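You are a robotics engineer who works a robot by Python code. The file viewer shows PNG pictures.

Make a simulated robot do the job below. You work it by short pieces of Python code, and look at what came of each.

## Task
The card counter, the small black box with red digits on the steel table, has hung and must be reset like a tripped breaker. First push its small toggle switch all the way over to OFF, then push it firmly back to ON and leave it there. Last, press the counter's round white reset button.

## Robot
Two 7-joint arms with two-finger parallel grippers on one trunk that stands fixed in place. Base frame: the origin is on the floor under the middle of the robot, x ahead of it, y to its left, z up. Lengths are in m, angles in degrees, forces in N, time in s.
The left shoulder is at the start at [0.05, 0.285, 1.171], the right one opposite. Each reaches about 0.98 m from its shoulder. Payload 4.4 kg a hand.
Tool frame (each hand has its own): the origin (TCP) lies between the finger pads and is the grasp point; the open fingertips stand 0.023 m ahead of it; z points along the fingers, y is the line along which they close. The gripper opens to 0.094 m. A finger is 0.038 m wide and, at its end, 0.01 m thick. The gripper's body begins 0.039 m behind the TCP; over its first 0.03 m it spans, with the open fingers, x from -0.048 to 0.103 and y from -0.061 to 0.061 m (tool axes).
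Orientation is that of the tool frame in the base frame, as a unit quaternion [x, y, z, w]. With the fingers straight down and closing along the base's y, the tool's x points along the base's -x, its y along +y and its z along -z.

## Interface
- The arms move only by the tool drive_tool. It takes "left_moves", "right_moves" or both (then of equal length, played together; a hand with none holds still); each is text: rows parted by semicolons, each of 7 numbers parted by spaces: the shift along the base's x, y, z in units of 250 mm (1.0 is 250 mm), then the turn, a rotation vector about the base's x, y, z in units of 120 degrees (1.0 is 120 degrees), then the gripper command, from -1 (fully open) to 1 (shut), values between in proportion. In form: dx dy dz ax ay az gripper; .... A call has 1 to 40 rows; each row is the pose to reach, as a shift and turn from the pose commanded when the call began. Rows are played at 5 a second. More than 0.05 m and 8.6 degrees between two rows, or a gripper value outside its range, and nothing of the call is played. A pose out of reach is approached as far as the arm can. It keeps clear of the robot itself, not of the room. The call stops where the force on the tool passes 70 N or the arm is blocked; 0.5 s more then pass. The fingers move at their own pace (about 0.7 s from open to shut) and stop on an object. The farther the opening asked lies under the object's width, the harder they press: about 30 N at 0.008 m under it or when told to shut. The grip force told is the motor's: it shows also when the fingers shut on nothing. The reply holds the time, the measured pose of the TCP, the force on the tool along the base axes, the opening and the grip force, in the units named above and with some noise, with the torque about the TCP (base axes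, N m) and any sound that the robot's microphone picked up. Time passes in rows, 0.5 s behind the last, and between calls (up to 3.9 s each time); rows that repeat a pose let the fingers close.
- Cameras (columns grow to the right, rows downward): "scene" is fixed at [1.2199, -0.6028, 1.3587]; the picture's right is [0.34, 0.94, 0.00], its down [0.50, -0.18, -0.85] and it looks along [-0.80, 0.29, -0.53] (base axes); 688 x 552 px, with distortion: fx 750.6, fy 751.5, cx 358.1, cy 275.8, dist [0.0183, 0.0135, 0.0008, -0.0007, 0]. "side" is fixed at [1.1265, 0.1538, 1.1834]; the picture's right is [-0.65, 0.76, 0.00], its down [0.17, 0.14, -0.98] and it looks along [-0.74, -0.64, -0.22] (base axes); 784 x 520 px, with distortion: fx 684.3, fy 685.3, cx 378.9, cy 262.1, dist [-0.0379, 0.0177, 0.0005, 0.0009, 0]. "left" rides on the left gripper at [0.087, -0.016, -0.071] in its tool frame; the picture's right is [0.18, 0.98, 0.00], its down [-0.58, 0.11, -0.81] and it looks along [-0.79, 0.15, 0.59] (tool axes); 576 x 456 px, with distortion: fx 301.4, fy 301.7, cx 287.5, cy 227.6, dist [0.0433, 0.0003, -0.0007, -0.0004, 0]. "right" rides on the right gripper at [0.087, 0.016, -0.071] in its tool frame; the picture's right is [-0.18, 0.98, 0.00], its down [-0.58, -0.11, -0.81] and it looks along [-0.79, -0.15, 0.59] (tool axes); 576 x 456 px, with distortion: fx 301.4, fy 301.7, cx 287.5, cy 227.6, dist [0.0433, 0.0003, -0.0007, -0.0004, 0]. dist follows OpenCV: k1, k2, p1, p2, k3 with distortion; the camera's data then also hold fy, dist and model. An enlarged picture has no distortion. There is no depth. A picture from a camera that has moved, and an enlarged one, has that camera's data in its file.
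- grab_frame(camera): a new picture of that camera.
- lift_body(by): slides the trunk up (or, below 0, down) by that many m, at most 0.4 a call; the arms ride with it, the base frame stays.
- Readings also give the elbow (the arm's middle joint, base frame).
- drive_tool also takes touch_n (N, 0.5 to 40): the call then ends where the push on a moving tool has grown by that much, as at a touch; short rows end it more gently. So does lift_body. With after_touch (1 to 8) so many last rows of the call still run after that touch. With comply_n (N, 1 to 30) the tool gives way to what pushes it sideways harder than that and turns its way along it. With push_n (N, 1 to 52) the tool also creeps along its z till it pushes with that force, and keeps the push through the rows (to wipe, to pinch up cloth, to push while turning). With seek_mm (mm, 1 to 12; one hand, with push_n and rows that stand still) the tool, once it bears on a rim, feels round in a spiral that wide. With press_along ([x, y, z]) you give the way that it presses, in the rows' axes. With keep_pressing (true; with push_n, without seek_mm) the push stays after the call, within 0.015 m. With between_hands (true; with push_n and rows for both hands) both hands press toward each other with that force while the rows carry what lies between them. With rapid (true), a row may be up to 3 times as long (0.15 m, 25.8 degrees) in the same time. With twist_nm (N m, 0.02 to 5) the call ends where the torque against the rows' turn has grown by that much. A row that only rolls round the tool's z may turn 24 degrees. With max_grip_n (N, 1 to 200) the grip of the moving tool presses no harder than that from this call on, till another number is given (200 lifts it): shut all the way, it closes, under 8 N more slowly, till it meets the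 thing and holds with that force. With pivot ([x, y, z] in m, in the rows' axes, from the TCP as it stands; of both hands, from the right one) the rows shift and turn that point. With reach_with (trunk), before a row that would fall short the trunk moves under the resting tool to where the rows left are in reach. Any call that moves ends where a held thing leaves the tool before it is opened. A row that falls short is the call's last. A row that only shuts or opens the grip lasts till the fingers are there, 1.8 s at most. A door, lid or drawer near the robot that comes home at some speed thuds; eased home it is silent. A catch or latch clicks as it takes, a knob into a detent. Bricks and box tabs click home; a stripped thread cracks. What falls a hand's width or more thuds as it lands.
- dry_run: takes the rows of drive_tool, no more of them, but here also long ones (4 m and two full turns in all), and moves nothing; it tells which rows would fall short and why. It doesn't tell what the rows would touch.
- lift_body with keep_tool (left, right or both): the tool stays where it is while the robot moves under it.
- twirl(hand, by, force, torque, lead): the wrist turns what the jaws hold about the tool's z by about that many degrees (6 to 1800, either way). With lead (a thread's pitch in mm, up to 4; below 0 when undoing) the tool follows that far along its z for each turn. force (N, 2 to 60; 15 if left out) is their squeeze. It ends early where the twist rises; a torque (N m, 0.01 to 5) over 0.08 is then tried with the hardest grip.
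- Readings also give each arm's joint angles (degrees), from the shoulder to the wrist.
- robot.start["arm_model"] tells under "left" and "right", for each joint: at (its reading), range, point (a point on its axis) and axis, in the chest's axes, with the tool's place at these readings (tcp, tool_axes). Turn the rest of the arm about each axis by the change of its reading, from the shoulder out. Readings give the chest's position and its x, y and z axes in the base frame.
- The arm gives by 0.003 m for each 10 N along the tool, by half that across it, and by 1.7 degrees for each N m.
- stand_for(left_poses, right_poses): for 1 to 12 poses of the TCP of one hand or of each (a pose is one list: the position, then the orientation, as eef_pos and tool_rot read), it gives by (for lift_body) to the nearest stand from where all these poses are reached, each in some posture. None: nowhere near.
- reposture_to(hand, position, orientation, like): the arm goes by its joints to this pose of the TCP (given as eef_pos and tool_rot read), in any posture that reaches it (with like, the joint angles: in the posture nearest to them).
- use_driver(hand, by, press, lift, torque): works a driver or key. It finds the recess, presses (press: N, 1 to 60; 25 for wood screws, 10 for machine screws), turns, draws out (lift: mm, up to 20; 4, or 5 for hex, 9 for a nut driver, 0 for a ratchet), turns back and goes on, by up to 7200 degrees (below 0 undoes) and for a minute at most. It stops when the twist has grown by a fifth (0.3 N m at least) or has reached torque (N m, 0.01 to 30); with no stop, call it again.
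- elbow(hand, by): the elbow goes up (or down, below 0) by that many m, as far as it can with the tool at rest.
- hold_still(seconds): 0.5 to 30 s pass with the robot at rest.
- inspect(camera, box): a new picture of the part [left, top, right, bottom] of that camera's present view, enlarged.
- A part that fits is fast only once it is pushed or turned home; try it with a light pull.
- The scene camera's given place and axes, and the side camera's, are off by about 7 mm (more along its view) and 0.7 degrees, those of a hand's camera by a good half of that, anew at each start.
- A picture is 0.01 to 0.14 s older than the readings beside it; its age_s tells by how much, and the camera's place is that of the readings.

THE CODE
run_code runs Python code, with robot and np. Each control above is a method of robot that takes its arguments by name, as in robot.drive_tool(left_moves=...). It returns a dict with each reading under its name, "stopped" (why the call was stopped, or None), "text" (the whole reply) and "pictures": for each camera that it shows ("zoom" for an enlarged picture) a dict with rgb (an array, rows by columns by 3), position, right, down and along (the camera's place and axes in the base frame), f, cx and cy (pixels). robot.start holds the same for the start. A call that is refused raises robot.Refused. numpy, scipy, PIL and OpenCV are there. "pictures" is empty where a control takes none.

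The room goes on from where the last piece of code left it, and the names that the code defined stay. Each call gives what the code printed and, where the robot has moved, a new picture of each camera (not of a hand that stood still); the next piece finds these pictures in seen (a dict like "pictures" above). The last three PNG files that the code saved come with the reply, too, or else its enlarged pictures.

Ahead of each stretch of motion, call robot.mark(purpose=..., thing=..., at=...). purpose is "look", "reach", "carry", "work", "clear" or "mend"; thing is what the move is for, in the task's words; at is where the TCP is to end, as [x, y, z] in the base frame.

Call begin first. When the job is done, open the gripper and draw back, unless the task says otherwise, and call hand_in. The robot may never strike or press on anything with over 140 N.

Request:
begin()

```text
The code runs in /workdir/runs/start0.
time: 0.0
left_eef_pos: [0.5881, -0.0477, 1.0625]
left_tool_rot: [0.001, 1.0, 0.0, 0.0]
left_force: [-0.8, -0.5, 0.1]
left_torque: [0.01, 0.01, -0.05]
left_opening: 0.0941
left_gripper_force: 0.0
left_joint angles: [85.2, 7.9, -76.3, 84.2, -96.2, 102.5, -104.9]
left_elbow: [0.4698, 0.3221, 1.139]
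right_eef_pos: [0.3699, -0.3995, 1.0743]
right_tool_rot: [0.0, 1.0, 0.0, -0.001]
right_force: [-0.6, -0.3, 0.3]
right_torque: [-0.02, 0.0, 0.0]
right_opening: 0.0941
right_gripper_force: 0.1
right_joint angles: [37.2, 74.5, -19.8, 135.7, -85.5, 111.6, -125.9]
right_elbow: [0.1358, -0.6879, 1.0893]
trunk travel left (down, up): [-0.25, 0.313]
chest position: [-0.0007, -0.0007, 1.1698]
chest axes: [[1.0, 0.0, 0.0], [0.0, 1.0, 0.0], [0.0, 0.0, 1.0]]
at 0 s; pictures: scene, right, left, side
```

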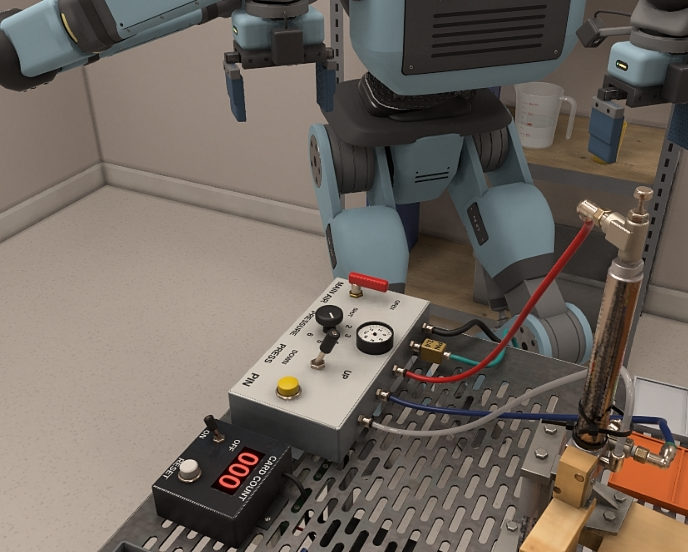

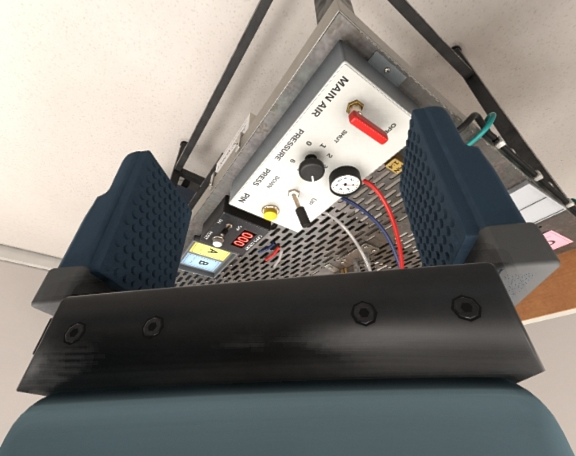

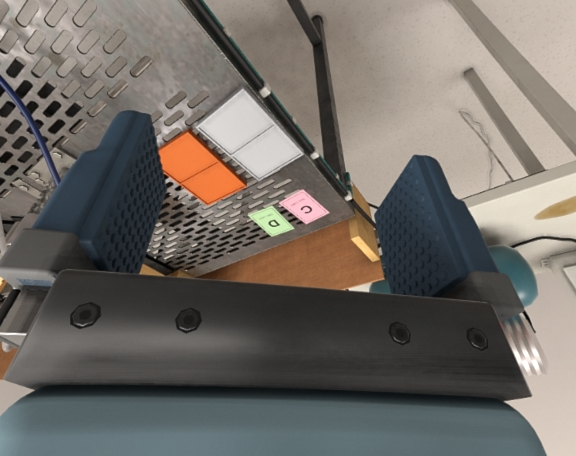

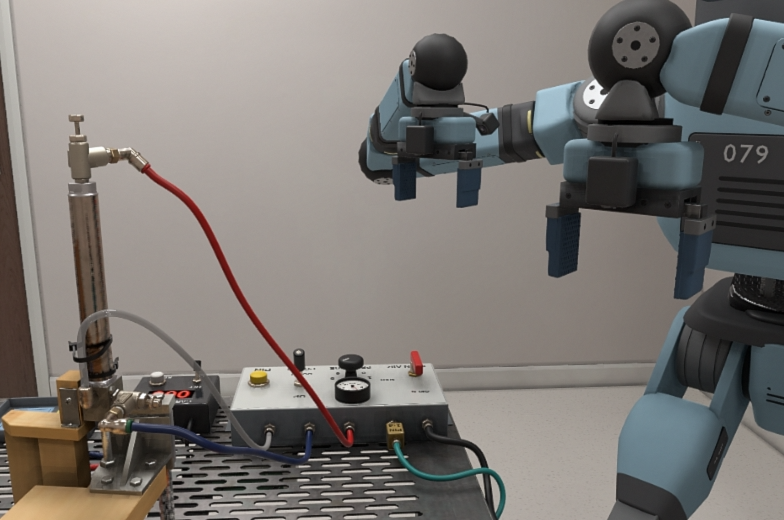

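```python
from PIL import Image
def sv(r,name,cam='zoom'):
    p=r['pictures'][cam]; Image.fromarray(p['rgb']).save(name); return p
print(robot.start.keys())
print({k:v for k,v in robot.start['pictures']['scene'].items() if k!='rgb'})
z1=sv(robot.inspect(camera='scene',box=[140,395,310,552]),'z1.png')
z2=sv(robot.inspect(camera='side',box=[120,340,240,440]),'z2.png')
z3=sv(robot.inspect(camera='right',box=[185,195,285,275]),'z3.png')
for z in (z1,z2,z3): print({k:(v if k!='rgb' else v.shape) for k,v in z.items()})
print(robot.start['arm_model'])
```

```text
dict_keys(['stopped', 'text', 'time', 'left_eef_pos', 'left_tool_rot', 'left_force', 'left_torque', 'left_opening', 'left_gripper_force', 'left_joint angles', 'left_elbow', 'right_eef_pos', 'right_tool_rot', 'right_force', 'right_torque', 'right_opening', 'right_gripper_force', 'right_joint angles', 'right_elbow', 'trunk travel left (down, up)', 'chest position', 'chest axes', 'pictures', 'arm_model'])
{'position': array([ 1.2199, -0.6028,  1.3587]), 'right': array([0.3412, 0.94  , 0.    ]), 'down': array([ 0.4991, -0.1812, -0.8474]), 'along': array([-0.7965,  0.2891, -0.531 ]), 'f': 750.6, 'cx': 358.1, 'cy': 275.8, 'fy': 751.5, 'dist': array([ 0.0183,  0.0135,  0.0008, -0.0007,  0.    ]), 'model': 'radial', 'age_s': 0.084}
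{'position': array([ 1.2199, -0.6028,  1.3587]), 'right': array([0.3412, 0.94  , 0.    ]), 'down': array([ 0.4991, -0.1812, -0.8474]), 'along': array([-0.7965,  0.2891, -0.531 ]), 'f': 2633.0, 'cx': 809.3, 'cy': -416.4, 'age_s': 0.084, 'rgb': (548, 688, 3)}
{'position': array([1.1265, 0.1538, 1.1834]), 'right': array([-0.6528,  0.7575,  0.    ]), 'down': array([ 0.1677,  0.1445, -0.9752]), 'along': array([-0.7387, -0.6366, -0.2214]), 'f': 3527.9, 'cx': 1423.8, 'cy': -402.1, 'age_s': 0.073, 'rgb': (521, 784, 3)}
{'position': array([ 0.284 , -0.3818,  1.1447]), 'right': array([ 0.184 ,  0.983 , -0.0012]), 'down': array([ 0.5814, -0.1078,  0.8064]), 'along': array([ 0.7925, -0.149 , -0.5914]), 'f': 1716.2, 'cx': 585.1, 'cy': 185.1, 'age_s': 0.03, 'rgb': (454, 576, 3)}
{'left': {'at': [85.18, 7.89, -76.28, 84.18, -96.2, 102.46, -104.94], 'range': [[-66.0, 170.0], [-23.0, 147.0], [-147.0, 147.0], [2.0, 144.0], [-164.0, 164.0], [-115.0, 115.0], [-172.0, 172.0]], 'point': [[0.05, 0.2094, 0.0], [0.05, 0.285, 0.0], [0.1744, 0.3023, -0.0105], [0.4676, 0.3234, -0.0305], [0.5192, 0.2073, -0.005], [0.5878, -0.0493, 0.0537], [0.5878, -0.0493, -0.0013]], 'axis': [[0.0, -1.0, 0.0], [0.0841, 0.0, 0.9965], [-0.987, -0.1372, 0.0833], [-0.0492, -0.235, -0.9708], [-0.2521, 0.9434, -0.2156], [0.9661, 0.2581, -0.0002], [0.0002, 0.0, 1.0]], 'slides': [False, False, False, False, False, False, False], 'tcp': [0.5877, -0.0493, -0.1083], 'tool_axes': [[-1.0, -0.0004, 0.0002], [-0.0004, 1.0, 0.0], [-0.0002, 0.0, -1.0]]}, 'right': {'at': [37.21, 74.49, -19.77, 135.73, -85.5, 111.63, -125.87], 'range': [[-66.0, 170.0], [-23.0, 147.0], [-147.0, 147.0], [2.0, 144.0], [-164.0, 164.0], [-115.0, 115.0], [-172.0, 172.0]], 'point': [[0.05, -0.2094, 0.0], [0.05, -0.285, 0.0], [0.0704, -0.4064, -0.0268], [0.1369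, -0.6879, -0.0833], [0.2224, -0.6036, -0.0346], [0.3707, -0.3988, 0.0656], [0.3707, -0.3988, 0.0106]], 'axis': [[0.0, -1.0, 0.0], [-0.7964, 0.0, -0.6047], [0.1618, -0.9636, -0.213], [-0.279, -0.2517, 0.9267], [0.5449, 0.7531, 0.3686], [-0.8102, 0.5862, 0.0], [0.0, 0.0001, -1.0]], 'slides': [False, False, False, False, False, False, False], 'tcp': [0.3707, -0.3988, -0.0964], 'tool_axes': [[-1.0, 0.0003, 0.0], [0.0003, 1.0, 0.0001], [0.0, 0.0001, -1.0]]}}
at 0 s; pictures: z1.png, z2.png, z3.png
```

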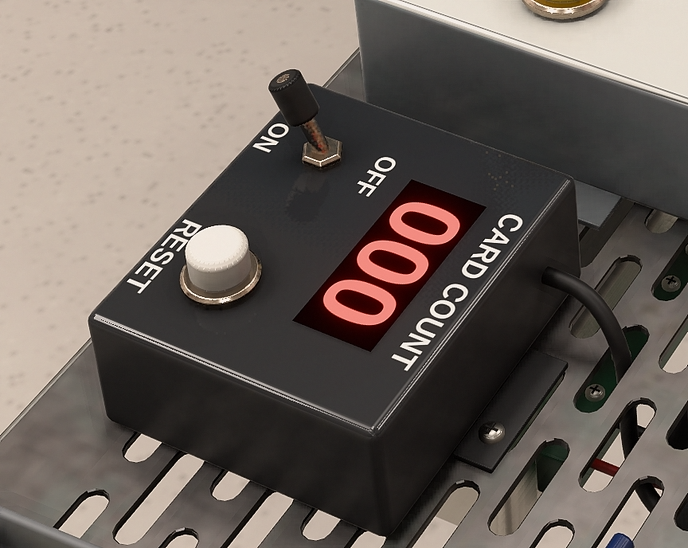

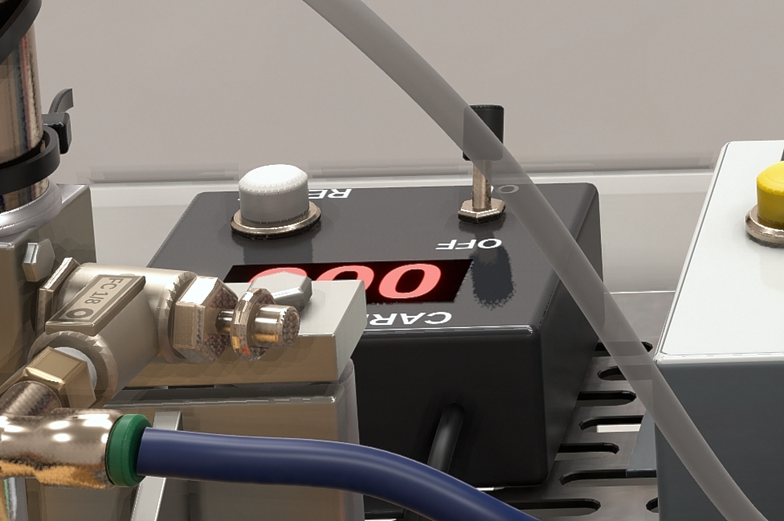

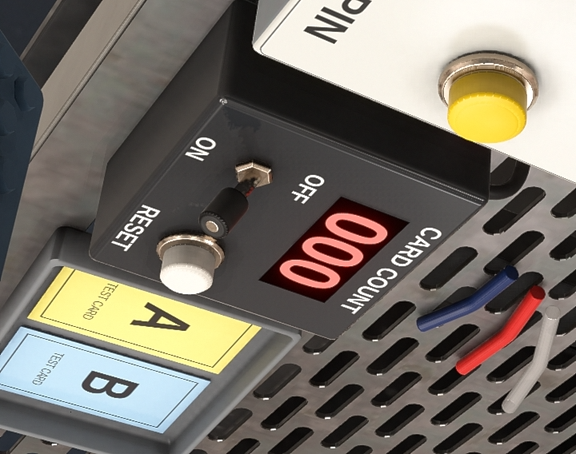

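```python
def ray(p,u,v):
    d=p['along']+p['right']*(u-p['cx'])/p['f']+p['down']*(v-p['cy'])/p['f']
    return np.array(p['position']),d/np.linalg.norm(d)
def tri(obs):
    A=np.zeros((3,3));b=np.zeros(3);rs=[ray(*o) for o in obs]
    for o,d in rs:
        M=np.eye(3)-np.outer(d,d);A+=M;b+=M@o
    x=np.linalg.solve(A,b)
    return x,[round(float(np.linalg.norm(np.cross(x-o,d))),4) for o,d in rs]
def proj(p,X):
    d=np.array(X)-p['position'];z=d@p['along']
    return np.array([p['cx']+p['f']*(d@p['right'])/z,p['cy']+p['f']*(d@p['down'])/z])
np.set_printoptions(precision=4,suppress=True)
pts={'tip':[(z1,285,78),(z2,484,106),(z3,213,225)],
'nut':[(z1,322,150),(z2,482,207),(z3,254,175)],
'btn':[(z1,217,244),(z2,273,175),(z3,186,279)],
'c_on_toggle':[(z1,311,83),(z2,596,184),(z3,222,101)],
'c_on_reset':[(z1,90,317),(z2,196,190),(z3,90,257)],
'c_off_toggle':[(z1,573,179),(z2,535,329),(z3,487,204)],
'c_off_reset':[(z1,375,433),(z3,337,338)]}
P={}
for k,o in pts.items():
    x,e=tri(o);P[k]=x;print(k,x,e, tri(o[:2])[0], tri([o[0],o[-1]])[0])
za=sv(robot.inspect(camera='scene',box=[180,400,260,465]),'z1.png')
zb=sv(robot.inspect(camera='scene',box=[80,260,460,552]),'z2.png')
zc=sv(robot.inspect(camera='right',box=[170,120,400,290]),'z3.png')
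```

```text
tip [ 0.6595 -0.5568  0.8649] [0.0067, 0.0049, 0.0034] [ 0.6626 -0.5535  0.8667] [ 0.6627 -0.5577  0.8617]
nut [ 0.6668 -0.55    0.8425] [0.0066, 0.0051, 0.0032] [ 0.6695 -0.5469  0.8442] [ 0.6703 -0.5509  0.8393]
btn [ 0.7023 -0.5836  0.8527] [0.0067, 0.0051, 0.0031] [ 0.7052 -0.5803  0.8547] [ 0.7055 -0.5844  0.8495]
c_on_toggle [ 0.6351 -0.5478  0.8395] [0.0071, 0.0051, 0.004] [ 0.638  -0.5442  0.8409] [ 0.6388 -0.549   0.8363]
c_on_reset [ 0.7033 -0.6182  0.8397] [0.0069, 0.0051, 0.0031] [ 0.7066 -0.6146  0.842 ] [ 0.7062 -0.619   0.8363]
c_off_toggle [ 0.6977 -0.4867  0.8395] [0.0069, 0.0058, 0.0032] [ 0.6997 -0.4839  0.8408] [ 0.7025 -0.4877  0.8361]
c_off_reset [ 0.7695 -0.5568  0.8364] [0.0033, 0.0033] [ 0.7695 -0.5568  0.8364] [ 0.7695 -0.5568  0.8364]
at 0 s; pictures: z1.png, z2.png, z3.png
```

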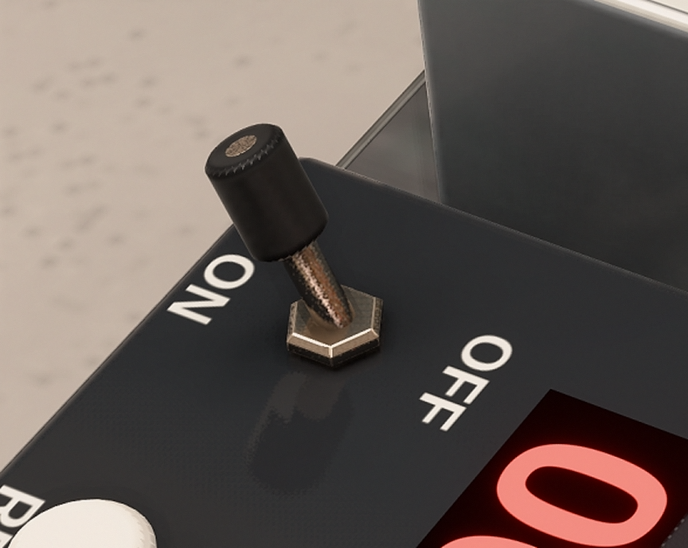

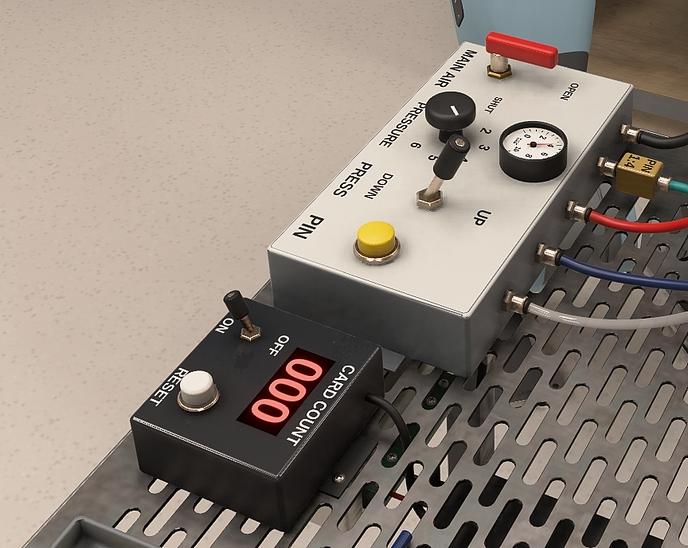

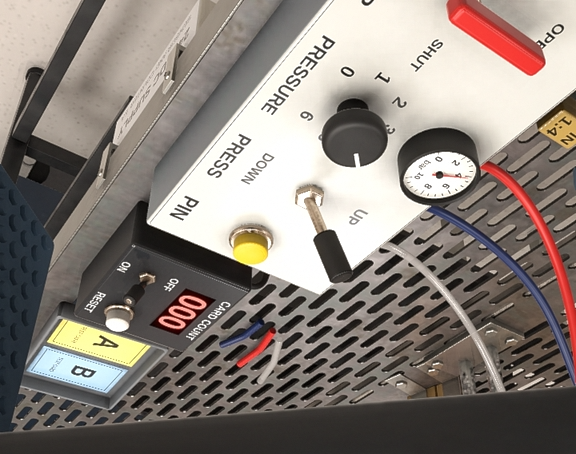

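```python
zs=sv(robot.inspect(camera='side',box=[220,330,400,450]),'z1.png')
from scipy.spatial.transform import Rotation as R
for k,o in {'yellow':[(zb,376,234),(zc,252,251)],'presstip':[(zb,460,144),(zc,341,276)],'greycorner':[(zb,268,248),(zc,148,222)],'greycorner2':[(zb,470,318),(zc,327,290)],'knob':[(zb,451,105),(zc,355,141)]}.items():
    x,e=tri(o);P[k]=x
    a=np.radians(44.3);u=np.array([np.cos(a),np.sin(a),0]);v=np.array([np.sin(a),-np.cos(a),0])
    d=x-np.array([0.6703,-0.5509,0.8393])
    print(k,x,e,'u,v,z rel nut',d@u,d@v,d[2])
def rows(poses,p0,R0):
    out=[]
    for p,Rr,g in poses:
        d=(np.array(p)-p0)/0.25; rv=np.degrees((Rr*R0.inv()).as_rotvec())/120
        out.append(' '.join('%.5f'%x for x in [*d,*rv,g]))
    return '; '.join(out)
p0=np.array(robot.start['right_eef_pos']);R0=R.from_quat(robot.start['right_tool_rot'])
Rt=R.from_euler('z',-45.7,degrees=True)*R.from_quat([0,1,0,0])
print(Rt.as_matrix())
print(robot.dry_run(right_moves=rows([([0.667,-0.55,0.94],Rt,0),([0.667,-0.55,0.875],Rt,0),([0.705,-0.585,0.87],Rt,0)],p0,R0))['text'])
```

```text
yellow [ 0.6352 -0.4705  0.8553] [0.0033, 0.0033] u,v,z rel nut 0.03101509092149995 -0.08209054801107012 0.01602244271709885
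presstip [ 0.6201 -0.4149  0.8934] [0.0036, 0.0036] u,v,z rel nut 0.05905893722798239 -0.13236058622597002 0.05412680283714655
greycorner [ 0.6107 -0.529   0.8431] [0.0039, 0.0039] u,v,z rel nut -0.027333729190153703 -0.057262096853281555 0.0038021177555150887
greycorner2 [ 0.7035 -0.436   0.8408] [0.0016, 0.0016] u,v,z rel nut 0.10404816515238809 -0.05906580907829608 0.0015437233037615128
knob [ 0.5459 -0.3968  0.8676] [0.0037, 0.0037] u,v,z rel nut 0.018564786992348998 -0.19720987269835943 0.02832533697154982
[[-0.6984  0.7157  0.    ]
 [ 0.7157  0.6984  0.    ]
 [ 0.      0.     -1.    ]]
every row is in reach
at 0 s; pictures: scene, side, z1.png
```

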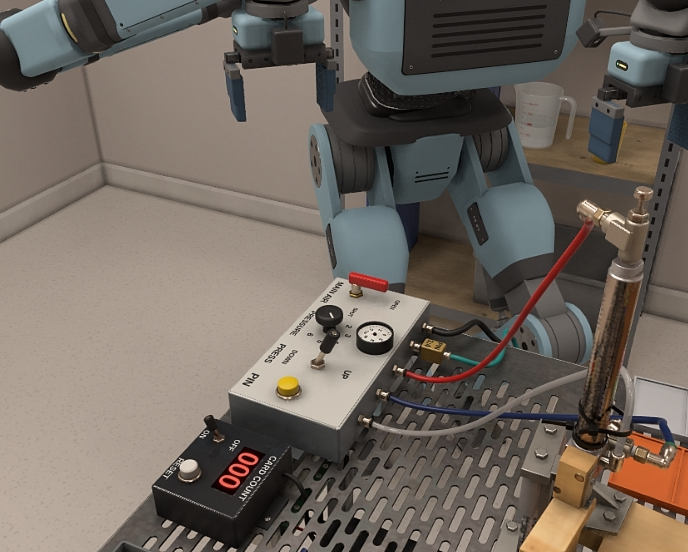

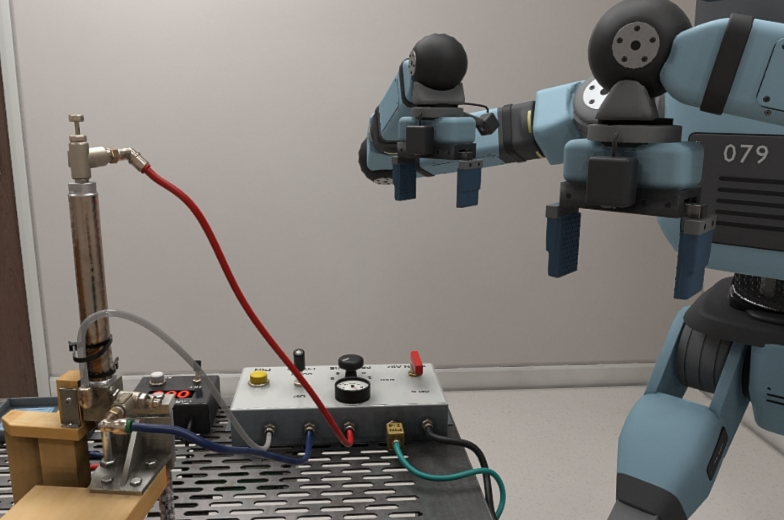

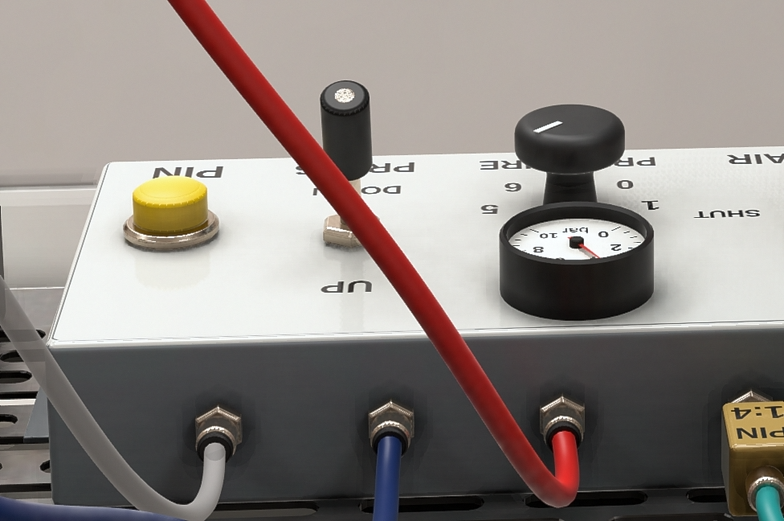

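```python
from scipy.spatial.transform import Slerp
def gcmd(w): return 1-2*w/0.094
cmd={'p':p0.copy(),'R':R0,'g':-1.0}
def go(poses,**kw):
    r=robot.drive_tool(right_moves=rows(poses,cmd['p'],cmd['R']),**kw)
    if r['stopped'] is None:
        cmd['p']=np.array(poses[-1][0],float);cmd['R']=poses[-1][1]
    else:
        cmd['p']=np.array(r['right_eef_pos']);cmd['R']=poses[-1][1]
    cmd['g']=poses[-1][2]
    print('stopped:',r['stopped']); print('\n'.join(l for l in r['text'].split('\n') if not l.startswith('left') and not l.startswith('chest')))
    return r
def ss(t): return t*t*(3-2*t)
def bez(c,t):
    c=[np.array(x,float) for x in c]
    while len(c)>1: c=[a*(1-t)+b*t for a,b in zip(c[:-1],c[1:])]
    return c[0]
hov=np.array([0.662,-0.555,0.925])
sl=Slerp([0,1],R.concatenate([R0,Rt]))
N=16;poses=[]
for i in range(1,N+1):
    s=ss(i/N)
    poses.append((bez([p0,[0.50,-0.48,1.06],[0.662,-0.555,1.01],hov],s),sl(min(1,s*1.1)),-1+(gcmd(0.034)+1)*min(1,s*1.2)))
print(max(np.linalg.norm(a[0]-b[0]) for a,b in zip(poses[:-1],poses[1:])))
robot.mark(purpose='reach',thing='toggle switch of the card counter',at=hov.tolist())
r=go(poses)
```

```text
0.04060173900750904
stopped: None
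time: 3.7
right_eef_pos: [0.6628, -0.5549, 0.9253]
right_tool_rot: [0.388, 0.921, -0.001, 0.002]
right_force: [-0.2, -0.2, 0.3]
right_torque: [0.01, -0.03, 0.03]
right_opening: 0.034
right_gripper_force: 0.0
right_joint angles: [57.2, 55.2, -49.7, 75.2, -110.9, 96.7, -122.0]
right_elbow: [0.2704, -0.62, 1.0463]
right joints allow a turn about the tool's z of: [300.0, -50.0]
trunk travel left (down, up): [-0.25, 0.313]
at 4 s; pictures: scene, right, side
```

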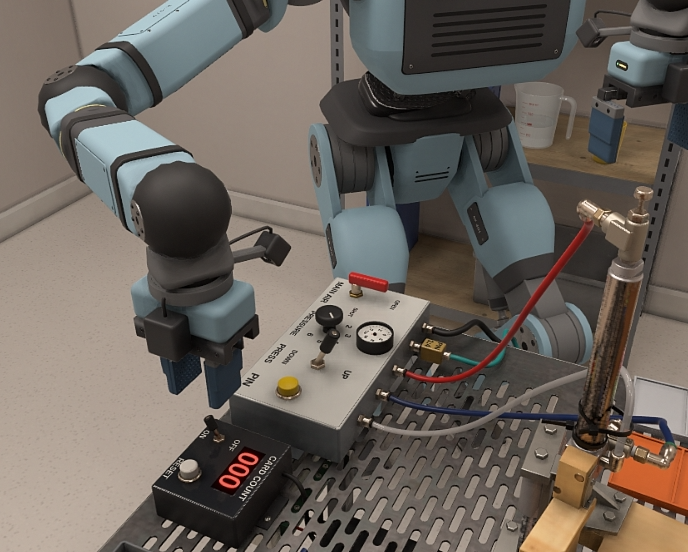

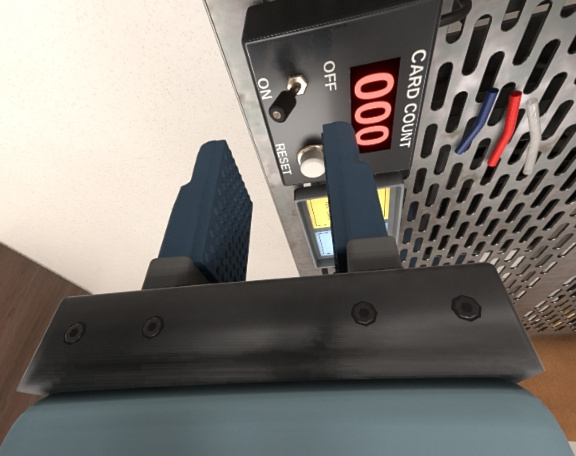

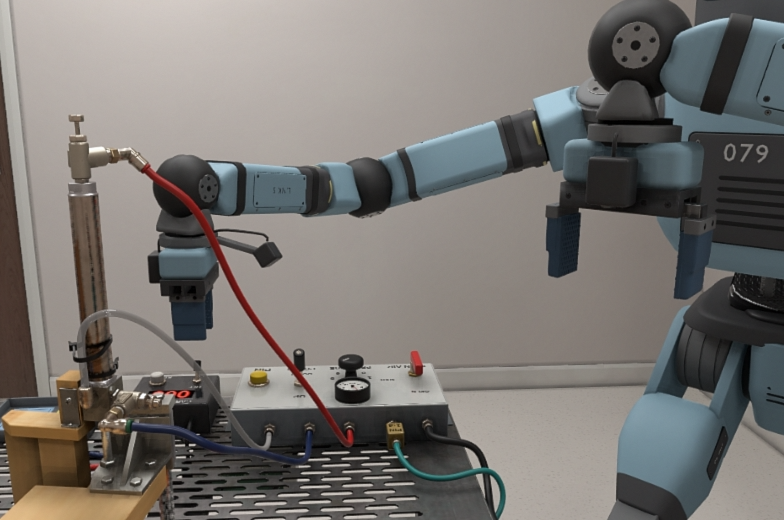

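```python
h1=sv(robot.inspect(camera='scene',box=[140,350,290,490]),'z1.png')
h2=sv(robot.inspect(camera='side',box=[125,295,245,405]),'z2.png')
h3=sv(robot.inspect(camera='right',box=[185,25,425,205]),'z3.png')
```

```text
at 4 s; pictures: z1.png, z2.png, z3.png
```

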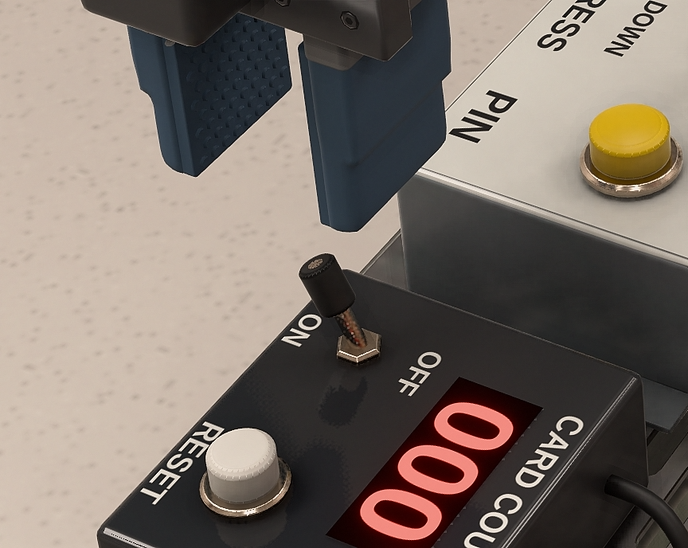

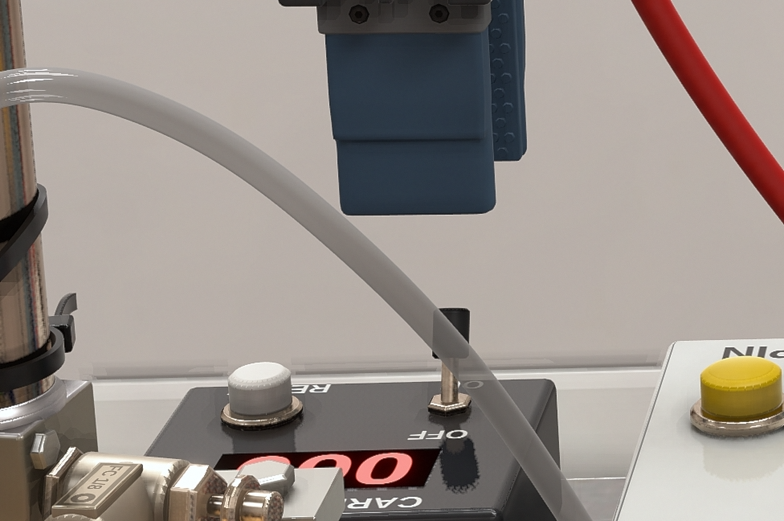

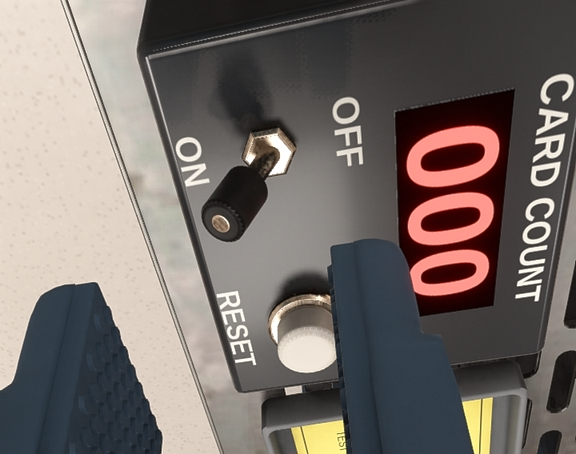

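```python
import cv2
pc=np.array(r['right_eef_pos']);Rc=R.from_quat(r['right_tool_rot'])
def T(x,y,z): return pc+Rc.apply([x,y,z])
for n,h in (('z1',h1),('z2',h2),('z3',h3)):
    im=cv2.resize(h['rgb'],None,fx=1.5,fy=1.5,interpolation=cv2.INTER_CUBIC)
    im=np.clip(255*(im/255.)**0.7,0,255).astype(np.uint8)
    for s in (1,-1):
        c=[T(-.019,s*.017,.023),T(.019,s*.017,.023),T(.019,s*.027,.023),T(-.019,s*.027,.023)]
        q=np.array([proj(h,x) for x in c]);print(n,s,q.round(0).tolist())
        cv2.polylines(im,[(q*1.5).astype(np.int32)],True,(0,255,0),1)
    Image.fromarray(im).save(n+'.png')
o={'tip':[(h1,316,265),(h2,451,310),(h3,221,224),(z3,213,225)],
'nut':[(h1,359,344),(h2,449,401),(h3,269,154),(z3,254,175)],
'btn':[(h1,240,452),(h2,260,372),(h3,307,351),(z3,186,279)]}
for k,x in o.items(): print(k,tri(x),tri(x[2:]),tri(x[:2]),tri([x[0],x[2]]),tri(x[1:3]))
```

```text
z1 1 [[305.0, 200.0], [398.0, 105.0], [433.0, 117.0], [341.0, 213.0]]
z1 -1 [[185.0, 158.0], [282.0, 66.0], [248.0, 55.0], [151.0, 146.0]]
z2 1 [[341.0, 221.0], [489.0, 219.0], [481.0, 232.0], [332.0, 234.0]]
z2 -1 [[370.0, 179.0], [512.0, 177.0], [518.0, 165.0], [378.0, 167.0]]
z3 1 [[360.0, 418.0], [344.0, 248.0], [413.0, 237.0], [414.0, 412.0]]
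z3 -1 [[186.0, 440.0], [124.0, 284.0], [63.0, 293.0], [137.0, 446.0]]
tip (array([ 0.6587, -0.5574,  0.8643]), [0.0072, 0.0046, 0.0016, 0.0027]) (array([ 0.6569, -0.5584,  0.8657]), [0.001, 0.001]) (array([ 0.6626, -0.5538,  0.8662]), [0.0052, 0.0052]) (array([ 0.6599, -0.557 ,  0.8594]), [0.0036, 0.0036]) (array([ 0.6564, -0.5564,  0.8682]), [0.0007, 0.0007])
nut (array([ 0.6659, -0.5503,  0.8422]), [0.0071, 0.0047, 0.0016, 0.0028]) (array([ 0.6636, -0.5509,  0.8442]), [0.0012, 0.0012]) (array([ 0.6697, -0.5469,  0.8442]), [0.0053, 0.0053]) (array([ 0.6671, -0.5497,  0.8364]), [0.0032, 0.0032]) (array([ 0.6635, -0.5492,  0.8462]), [0.0007, 0.0007])
btn (array([ 0.7016, -0.5841,  0.8521]), [0.0073, 0.0052, 0.0014, 0.0025]) (array([ 0.7   , -0.5851,  0.8529]), [0.001, 0.001]) (array([ 0.705 , -0.5806,  0.8541]), [0.0057, 0.0057]) (array([ 0.7036, -0.5839,  0.8474]), [0.0035, 0.0035]) (array([ 0.6987, -0.5827,  0.856 ]), [0.001, 0.001])
at 4 s; pictures: z1.png, z2.png, z3.png
```

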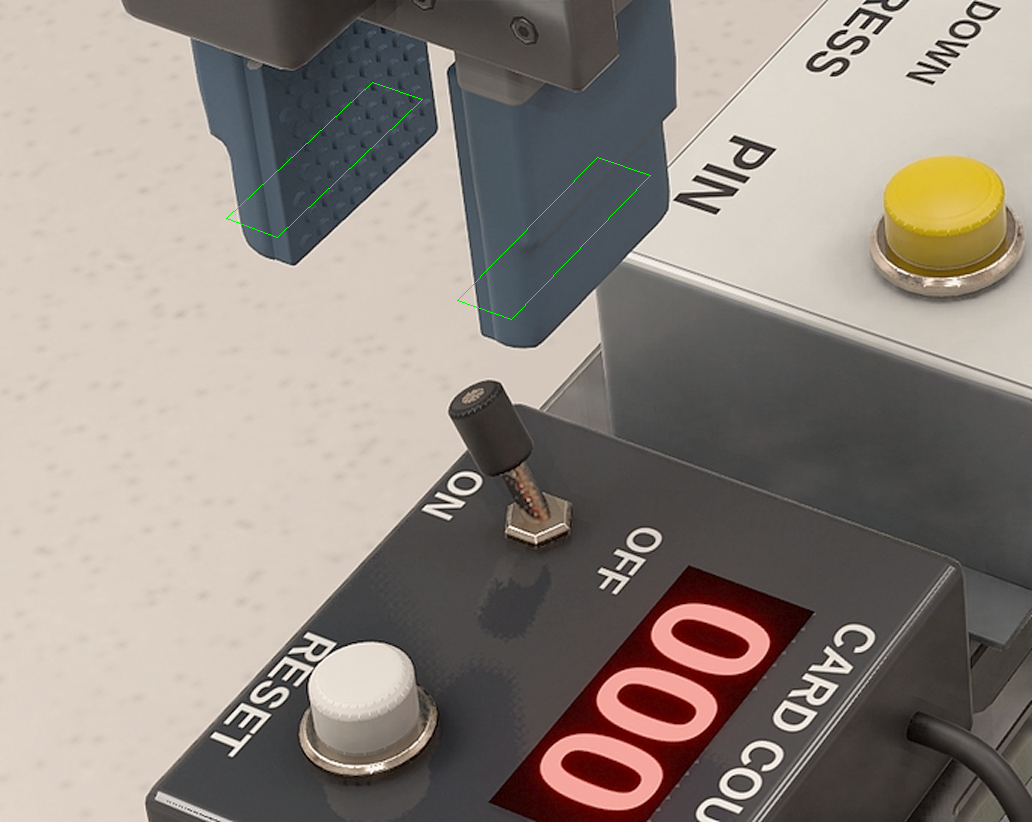

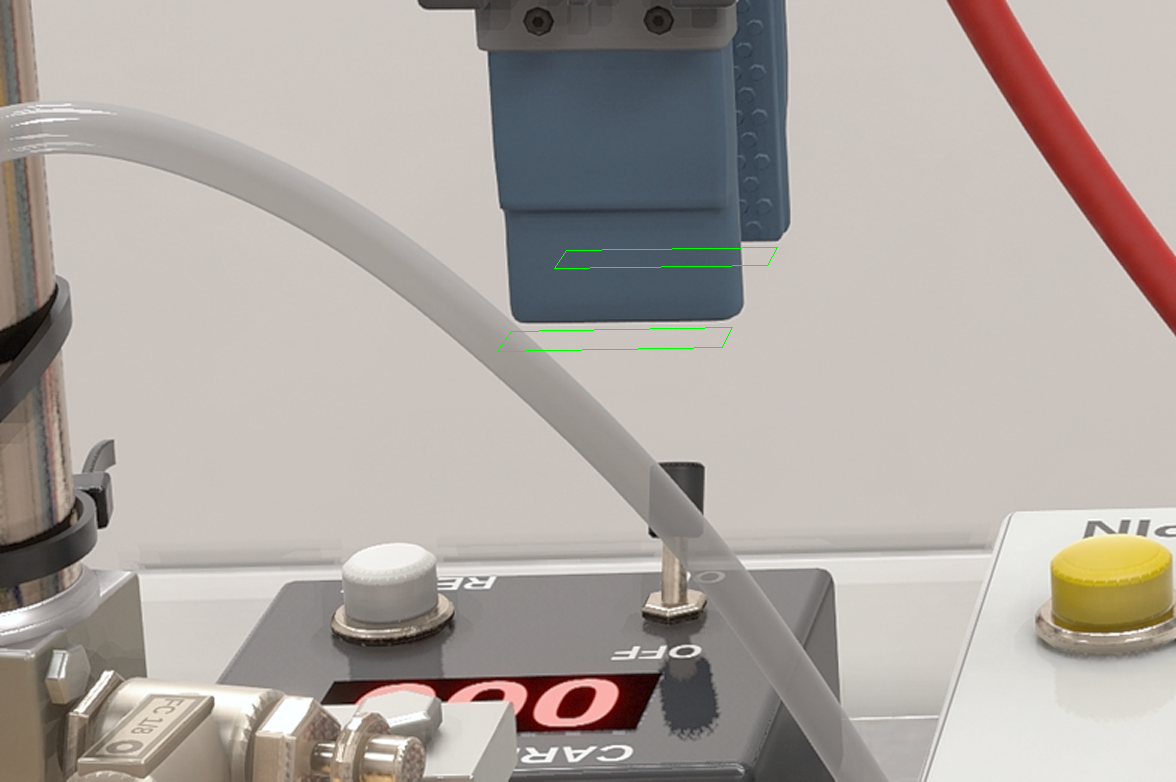

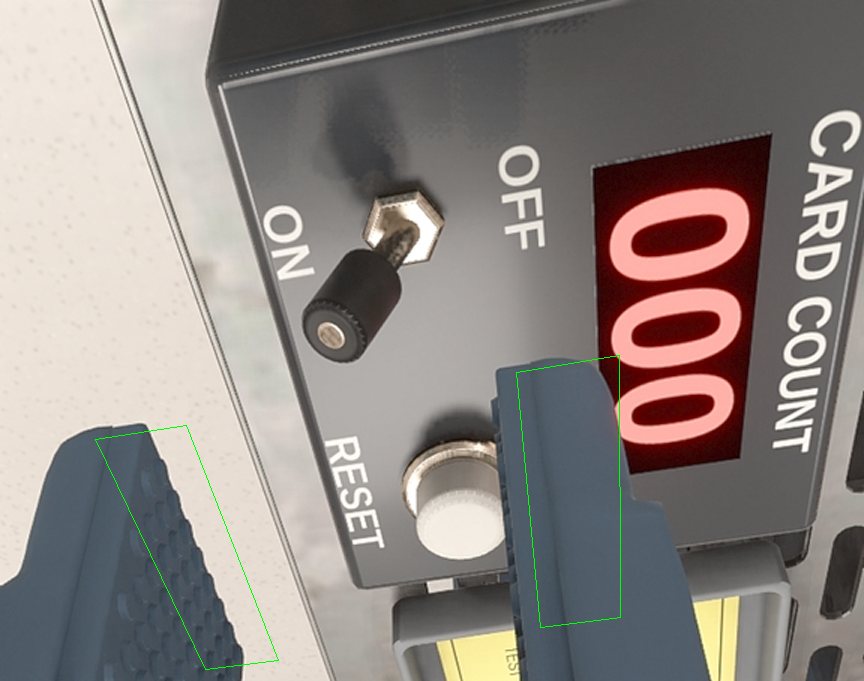

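```python
def corr(h,du,dv,X):
    z=(X-h['position'])@h['along'];g=dict(h)
    g['position']=h['position']-h['right']*du*z/h['f']-h['down']*dv*z/h['f'];return g,g['position']-h['position']
c1,d1=corr(h1,12,21,T(0,0,.023));c2,d2=corr(h2,6,-15,T(0,0,.023));c3,d3=corr(h3,-19,-2,T(.019,0,.023))
print(d1,d2,d3)
o={'tip':[(c1,316,265),(c2,451,310),(c3,221,224)],
'nut':[(c1,359,344),(c2,449,401),(c3,269,154)],
'btn':[(c1,240,452),(c2,260,372),(c3,307,351)],
'c1':[(c1,349,269),(c2,552,379),(c3,146,55)],
'c2':[(c1,101,532),(c2,190,387),(c3,238,391)]}
Q={}
for k,x in o.items():
    Q[k]=tri(x)[0];print(k,tri(x),tri(x[:2])[0],tri([x[0],x[2]])[0],tri(x[1:3])[0])
d=Q['c2']-Q['c1'];print(np.degrees(np.arctan2(d[1],d[0])))
for k in Q: d=Q[k]-Q['nut'];print(k,d@u,d@v,d[2])
d=pc-Q['nut'];print('tcp',d@u,d@v,d[2])
```

```text
[-0.0035 -0.0018  0.0042] [ 0.0017 -0.0006 -0.0039] [0.0025 0.0014 0.0003]
tip (array([ 0.6597, -0.5561,  0.8649]), [0.0007, 0.0005, 0.0003]) [ 0.6599 -0.5559  0.865 ] [ 0.6599 -0.5562  0.8644] [ 0.6594 -0.5561  0.8653]
nut (array([ 0.6668, -0.5489,  0.8427]), [0.0007, 0.0007, 0.0001]) [ 0.667  -0.5489  0.8429] [ 0.667 -0.549  0.842] [ 0.6666 -0.5487  0.8433]
btn (array([ 0.7024, -0.5827,  0.8527]), [0.0011, 0.0011, 0.0]) [ 0.7024 -0.5827  0.8527] [ 0.7029 -0.583   0.8519] [ 0.7019 -0.5821  0.8536]
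c1 (array([ 0.6358, -0.5462,  0.8401]), [0.0012, 0.0008, 0.0006]) [ 0.6363 -0.5457  0.8402] [ 0.636  -0.5464  0.8393] [ 0.6354 -0.5464  0.8407]
c2 (array([ 0.7033, -0.6168,  0.8395]), [0.001, 0.0009, 0.0004]) [ 0.7039 -0.6165  0.84  ] [ 0.7035 -0.6169  0.8386] [ 0.7029 -0.6166  0.8402]
-46.26527285981257
tip -0.010128872375418528 0.0001718749723648605 0.022157502748254343
nut 0.0 0.0 0.0
btn 0.0018294954264314357 0.049032298426529515 0.00997656775784439
c1 -0.020336050295407387 -0.023582163894172944 -0.0026332113303975113
c2 -0.021299335597729303 0.07405279345762555 -0.0031923366894197613
tcp -0.00707403269835872 0.0014597849576285988 0.08258296731107395
at 4 s; pictures: none, as the robot has not moved
```

```python
nut=Q['nut'].copy()
def W(uu,vv,z): return np.array([*(nut+u*uu+v*vv)[:2],z])
g34=gcmd(0.034);ZT=0.878
a=cmd['p'].copy();b=W(-0.007,0,ZT)
robot.mark(purpose='reach',thing='toggle switch of the card counter',at=b.tolist())
r=go([(a+(b-a)*ss(i/6),Rt,g34) for i in range(1,7)])
if r['stopped'] is None and np.linalg.norm(r['right_force'])<3:
    us=[-0.005,-0.001,0.003,0.006,0.009,0.0115,0.0135,0.015,0.0162,0.0172,0.0182,0.019,0.0198,0.0206]
    robot.mark(purpose='work',thing='toggle switch: push over to OFF',at=W(us[-1],0,ZT).tolist())
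    r=go([(W(x,0,ZT),Rt,g34) for x in us],touch_n=9)
    d=np.array(r['right_eef_pos'])-nut;print('u',d@u,'Fu',np.array(r['right_force'])@u)
k1=sv(robot.inspect(camera='scene',box=[160,380,280,480]),'z1.png')
k2=sv(robot.inspect(camera='side',box=[140,325,245,405]),'z2.png')
k3=sv(robot.inspect(camera='right',box=[170,90,390,270]),'z3.png')
```

```text
stopped: None
time: 5.3
right_eef_pos: [0.6623, -0.5537, 0.8771]
right_tool_rot: [0.388, 0.921, -0.001, 0.002]
right_force: [0.6, -1.5, -0.1]
right_torque: [-0.01, 0.02, -0.01]
right_opening: 0.034
right_gripper_force: 0.0
right_joint angles: [54.2, 54.2, -50.9, 73.4, -111.8, 92.1, -122.4]
right_elbow: [0.2652, -0.6172, 1.033]
right joints allow a turn about the tool's z of: [320.0, -50.0]
trunk travel left (down, up): [-0.25, 0.313]
stopped: stopped in row 14 (right hand): the force on the tool changed by as much as was asked; the commanded pose now lies on the row's line, as far along as the tool got
time: 8.8
right_eef_pos: [0.6791, -0.5356, 0.8774]
right_tool_rot: [0.39, 0.921, -0.003, -0.001]
right_force: [-5.3, -1.6, 0.8]
right_torque: [-0.01, 0.13, -0.05]
right_opening: 0.0347
right_gripper_force: 2.1
right_joint angles: [56.1, 51.2, -51.9, 71.1, -113.0, 93.0, -121.7]
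right_elbow: [0.2835, -0.6031, 1.0303]
right joints allow a turn about the tool's z of: [310.0, -50.0]
trunk travel left (down, up): [-0.251, 0.313]
heard: click
stopped in row 14 (right hand): the force on the tool changed by as much as was asked; the commanded pose now lies on the row's line, as far along as the tool got
u 0.018071173869830644 Fu -4.9106359453194095
at 9 s; pictures: scene, right, side, z1.png, z2.png, z3.png
```

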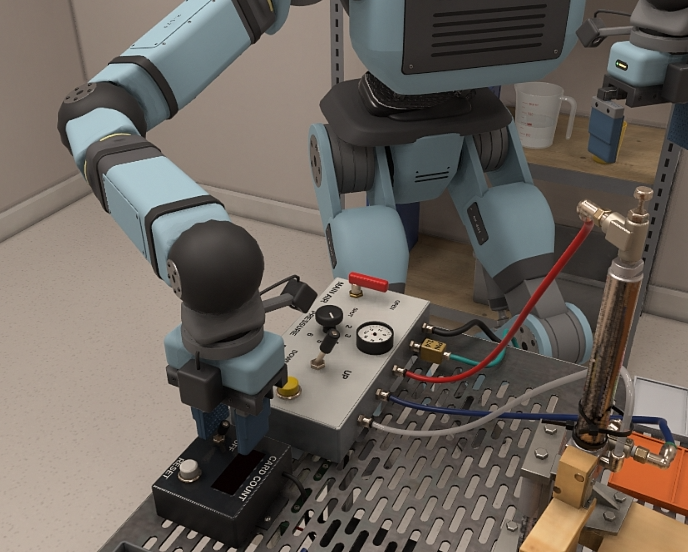

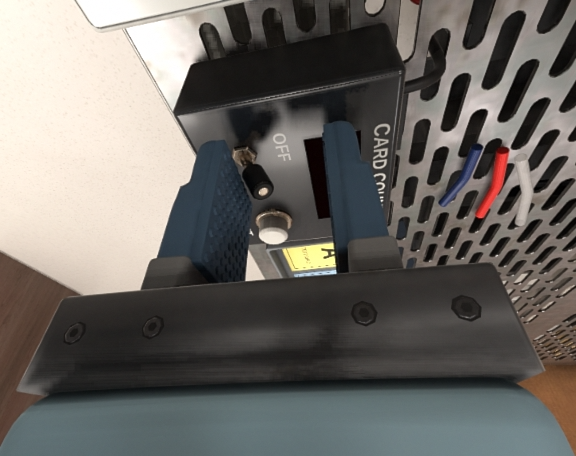

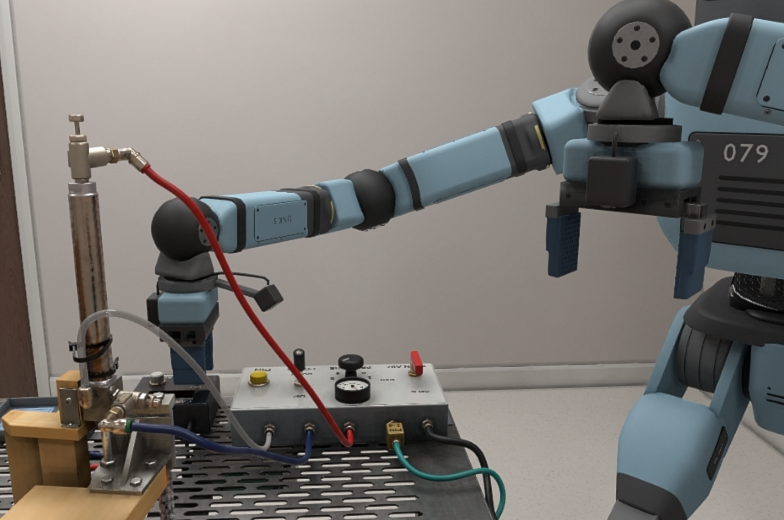

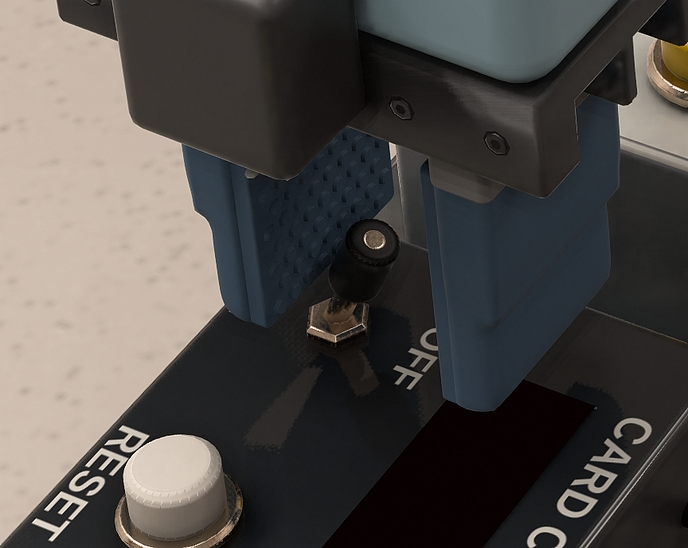

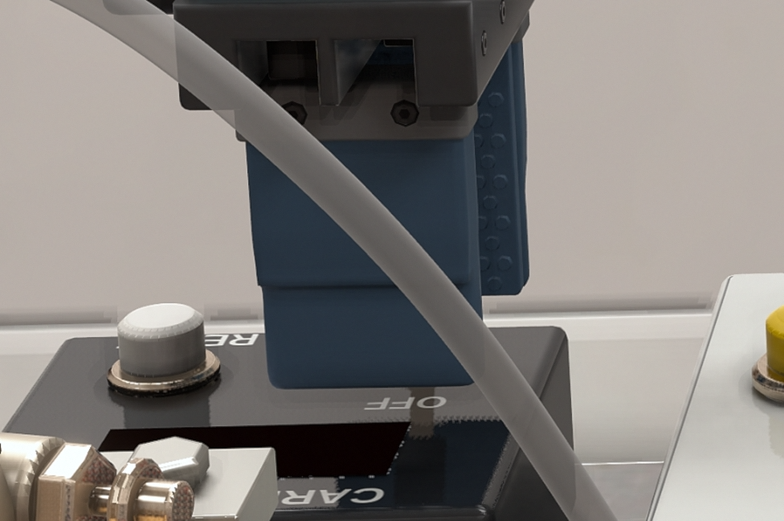

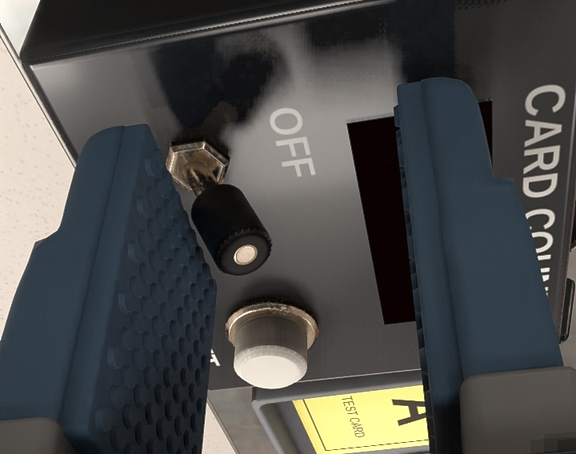

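```python
def cc(h,d):
    g=dict(h);g['position']=h['position']+d;return g
x,e=tri([(cc(k1,d1),374,239),(cc(k3,d3),245,254)]);d=x-nut;print('tip at OFF',d@u,d@v,d[2],e)
cmd['p']=W(0.0188,0,ZT)
us=[0.016,0.012,0.0075,0.003,-0.0015,-0.006,-0.0095,-0.0125,-0.015,-0.017,-0.0183,-0.0194,-0.0203,-0.0211,-0.0218]
robot.mark(purpose='work',thing='toggle switch: push firmly back to ON',at=W(us[-1],0,ZT).tolist())
r=go([(W(x,0,ZT),Rt,g34) for x in us],touch_n=17)
d=np.array(r['right_eef_pos'])-nut;print('u',d@u,'Fu',np.array(r['right_force'])@u)
k1=sv(robot.inspect(camera='scene',box=[150,380,280,500]),'z1.png')
k3=sv(robot.inspect(camera='right',box=[200,90,440,270]),'z3.png')
```

```text
tip at OFF 0.010400540167722542 0.00024021390753787357 0.022115963741706657 [0.0, 0.0]
stopped: None
time: 12.0
right_eef_pos: [0.6528, -0.5613, 0.8794]
right_tool_rot: [0.39, 0.921, 0.002, 0.004]
right_force: [8.7, 3.7, -0.5]
right_torque: [0.05, -0.24, -0.04]
right_opening: 0.0355
right_gripper_force: 4.2
right_joint angles: [53.4, 56.1, -50.8, 75.0, -110.8, 91.4, -122.4]
right_elbow: [0.2543, -0.6273, 1.0342]
right joints allow a turn about the tool's z of: [320.0, -50.0]
trunk travel left (down, up): [-0.251, 0.313]
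heard: click
u -0.01870081786215449 Fu 8.810663339317223
at 12 s; pictures: scene, right, side, z1.png, z3.png
```

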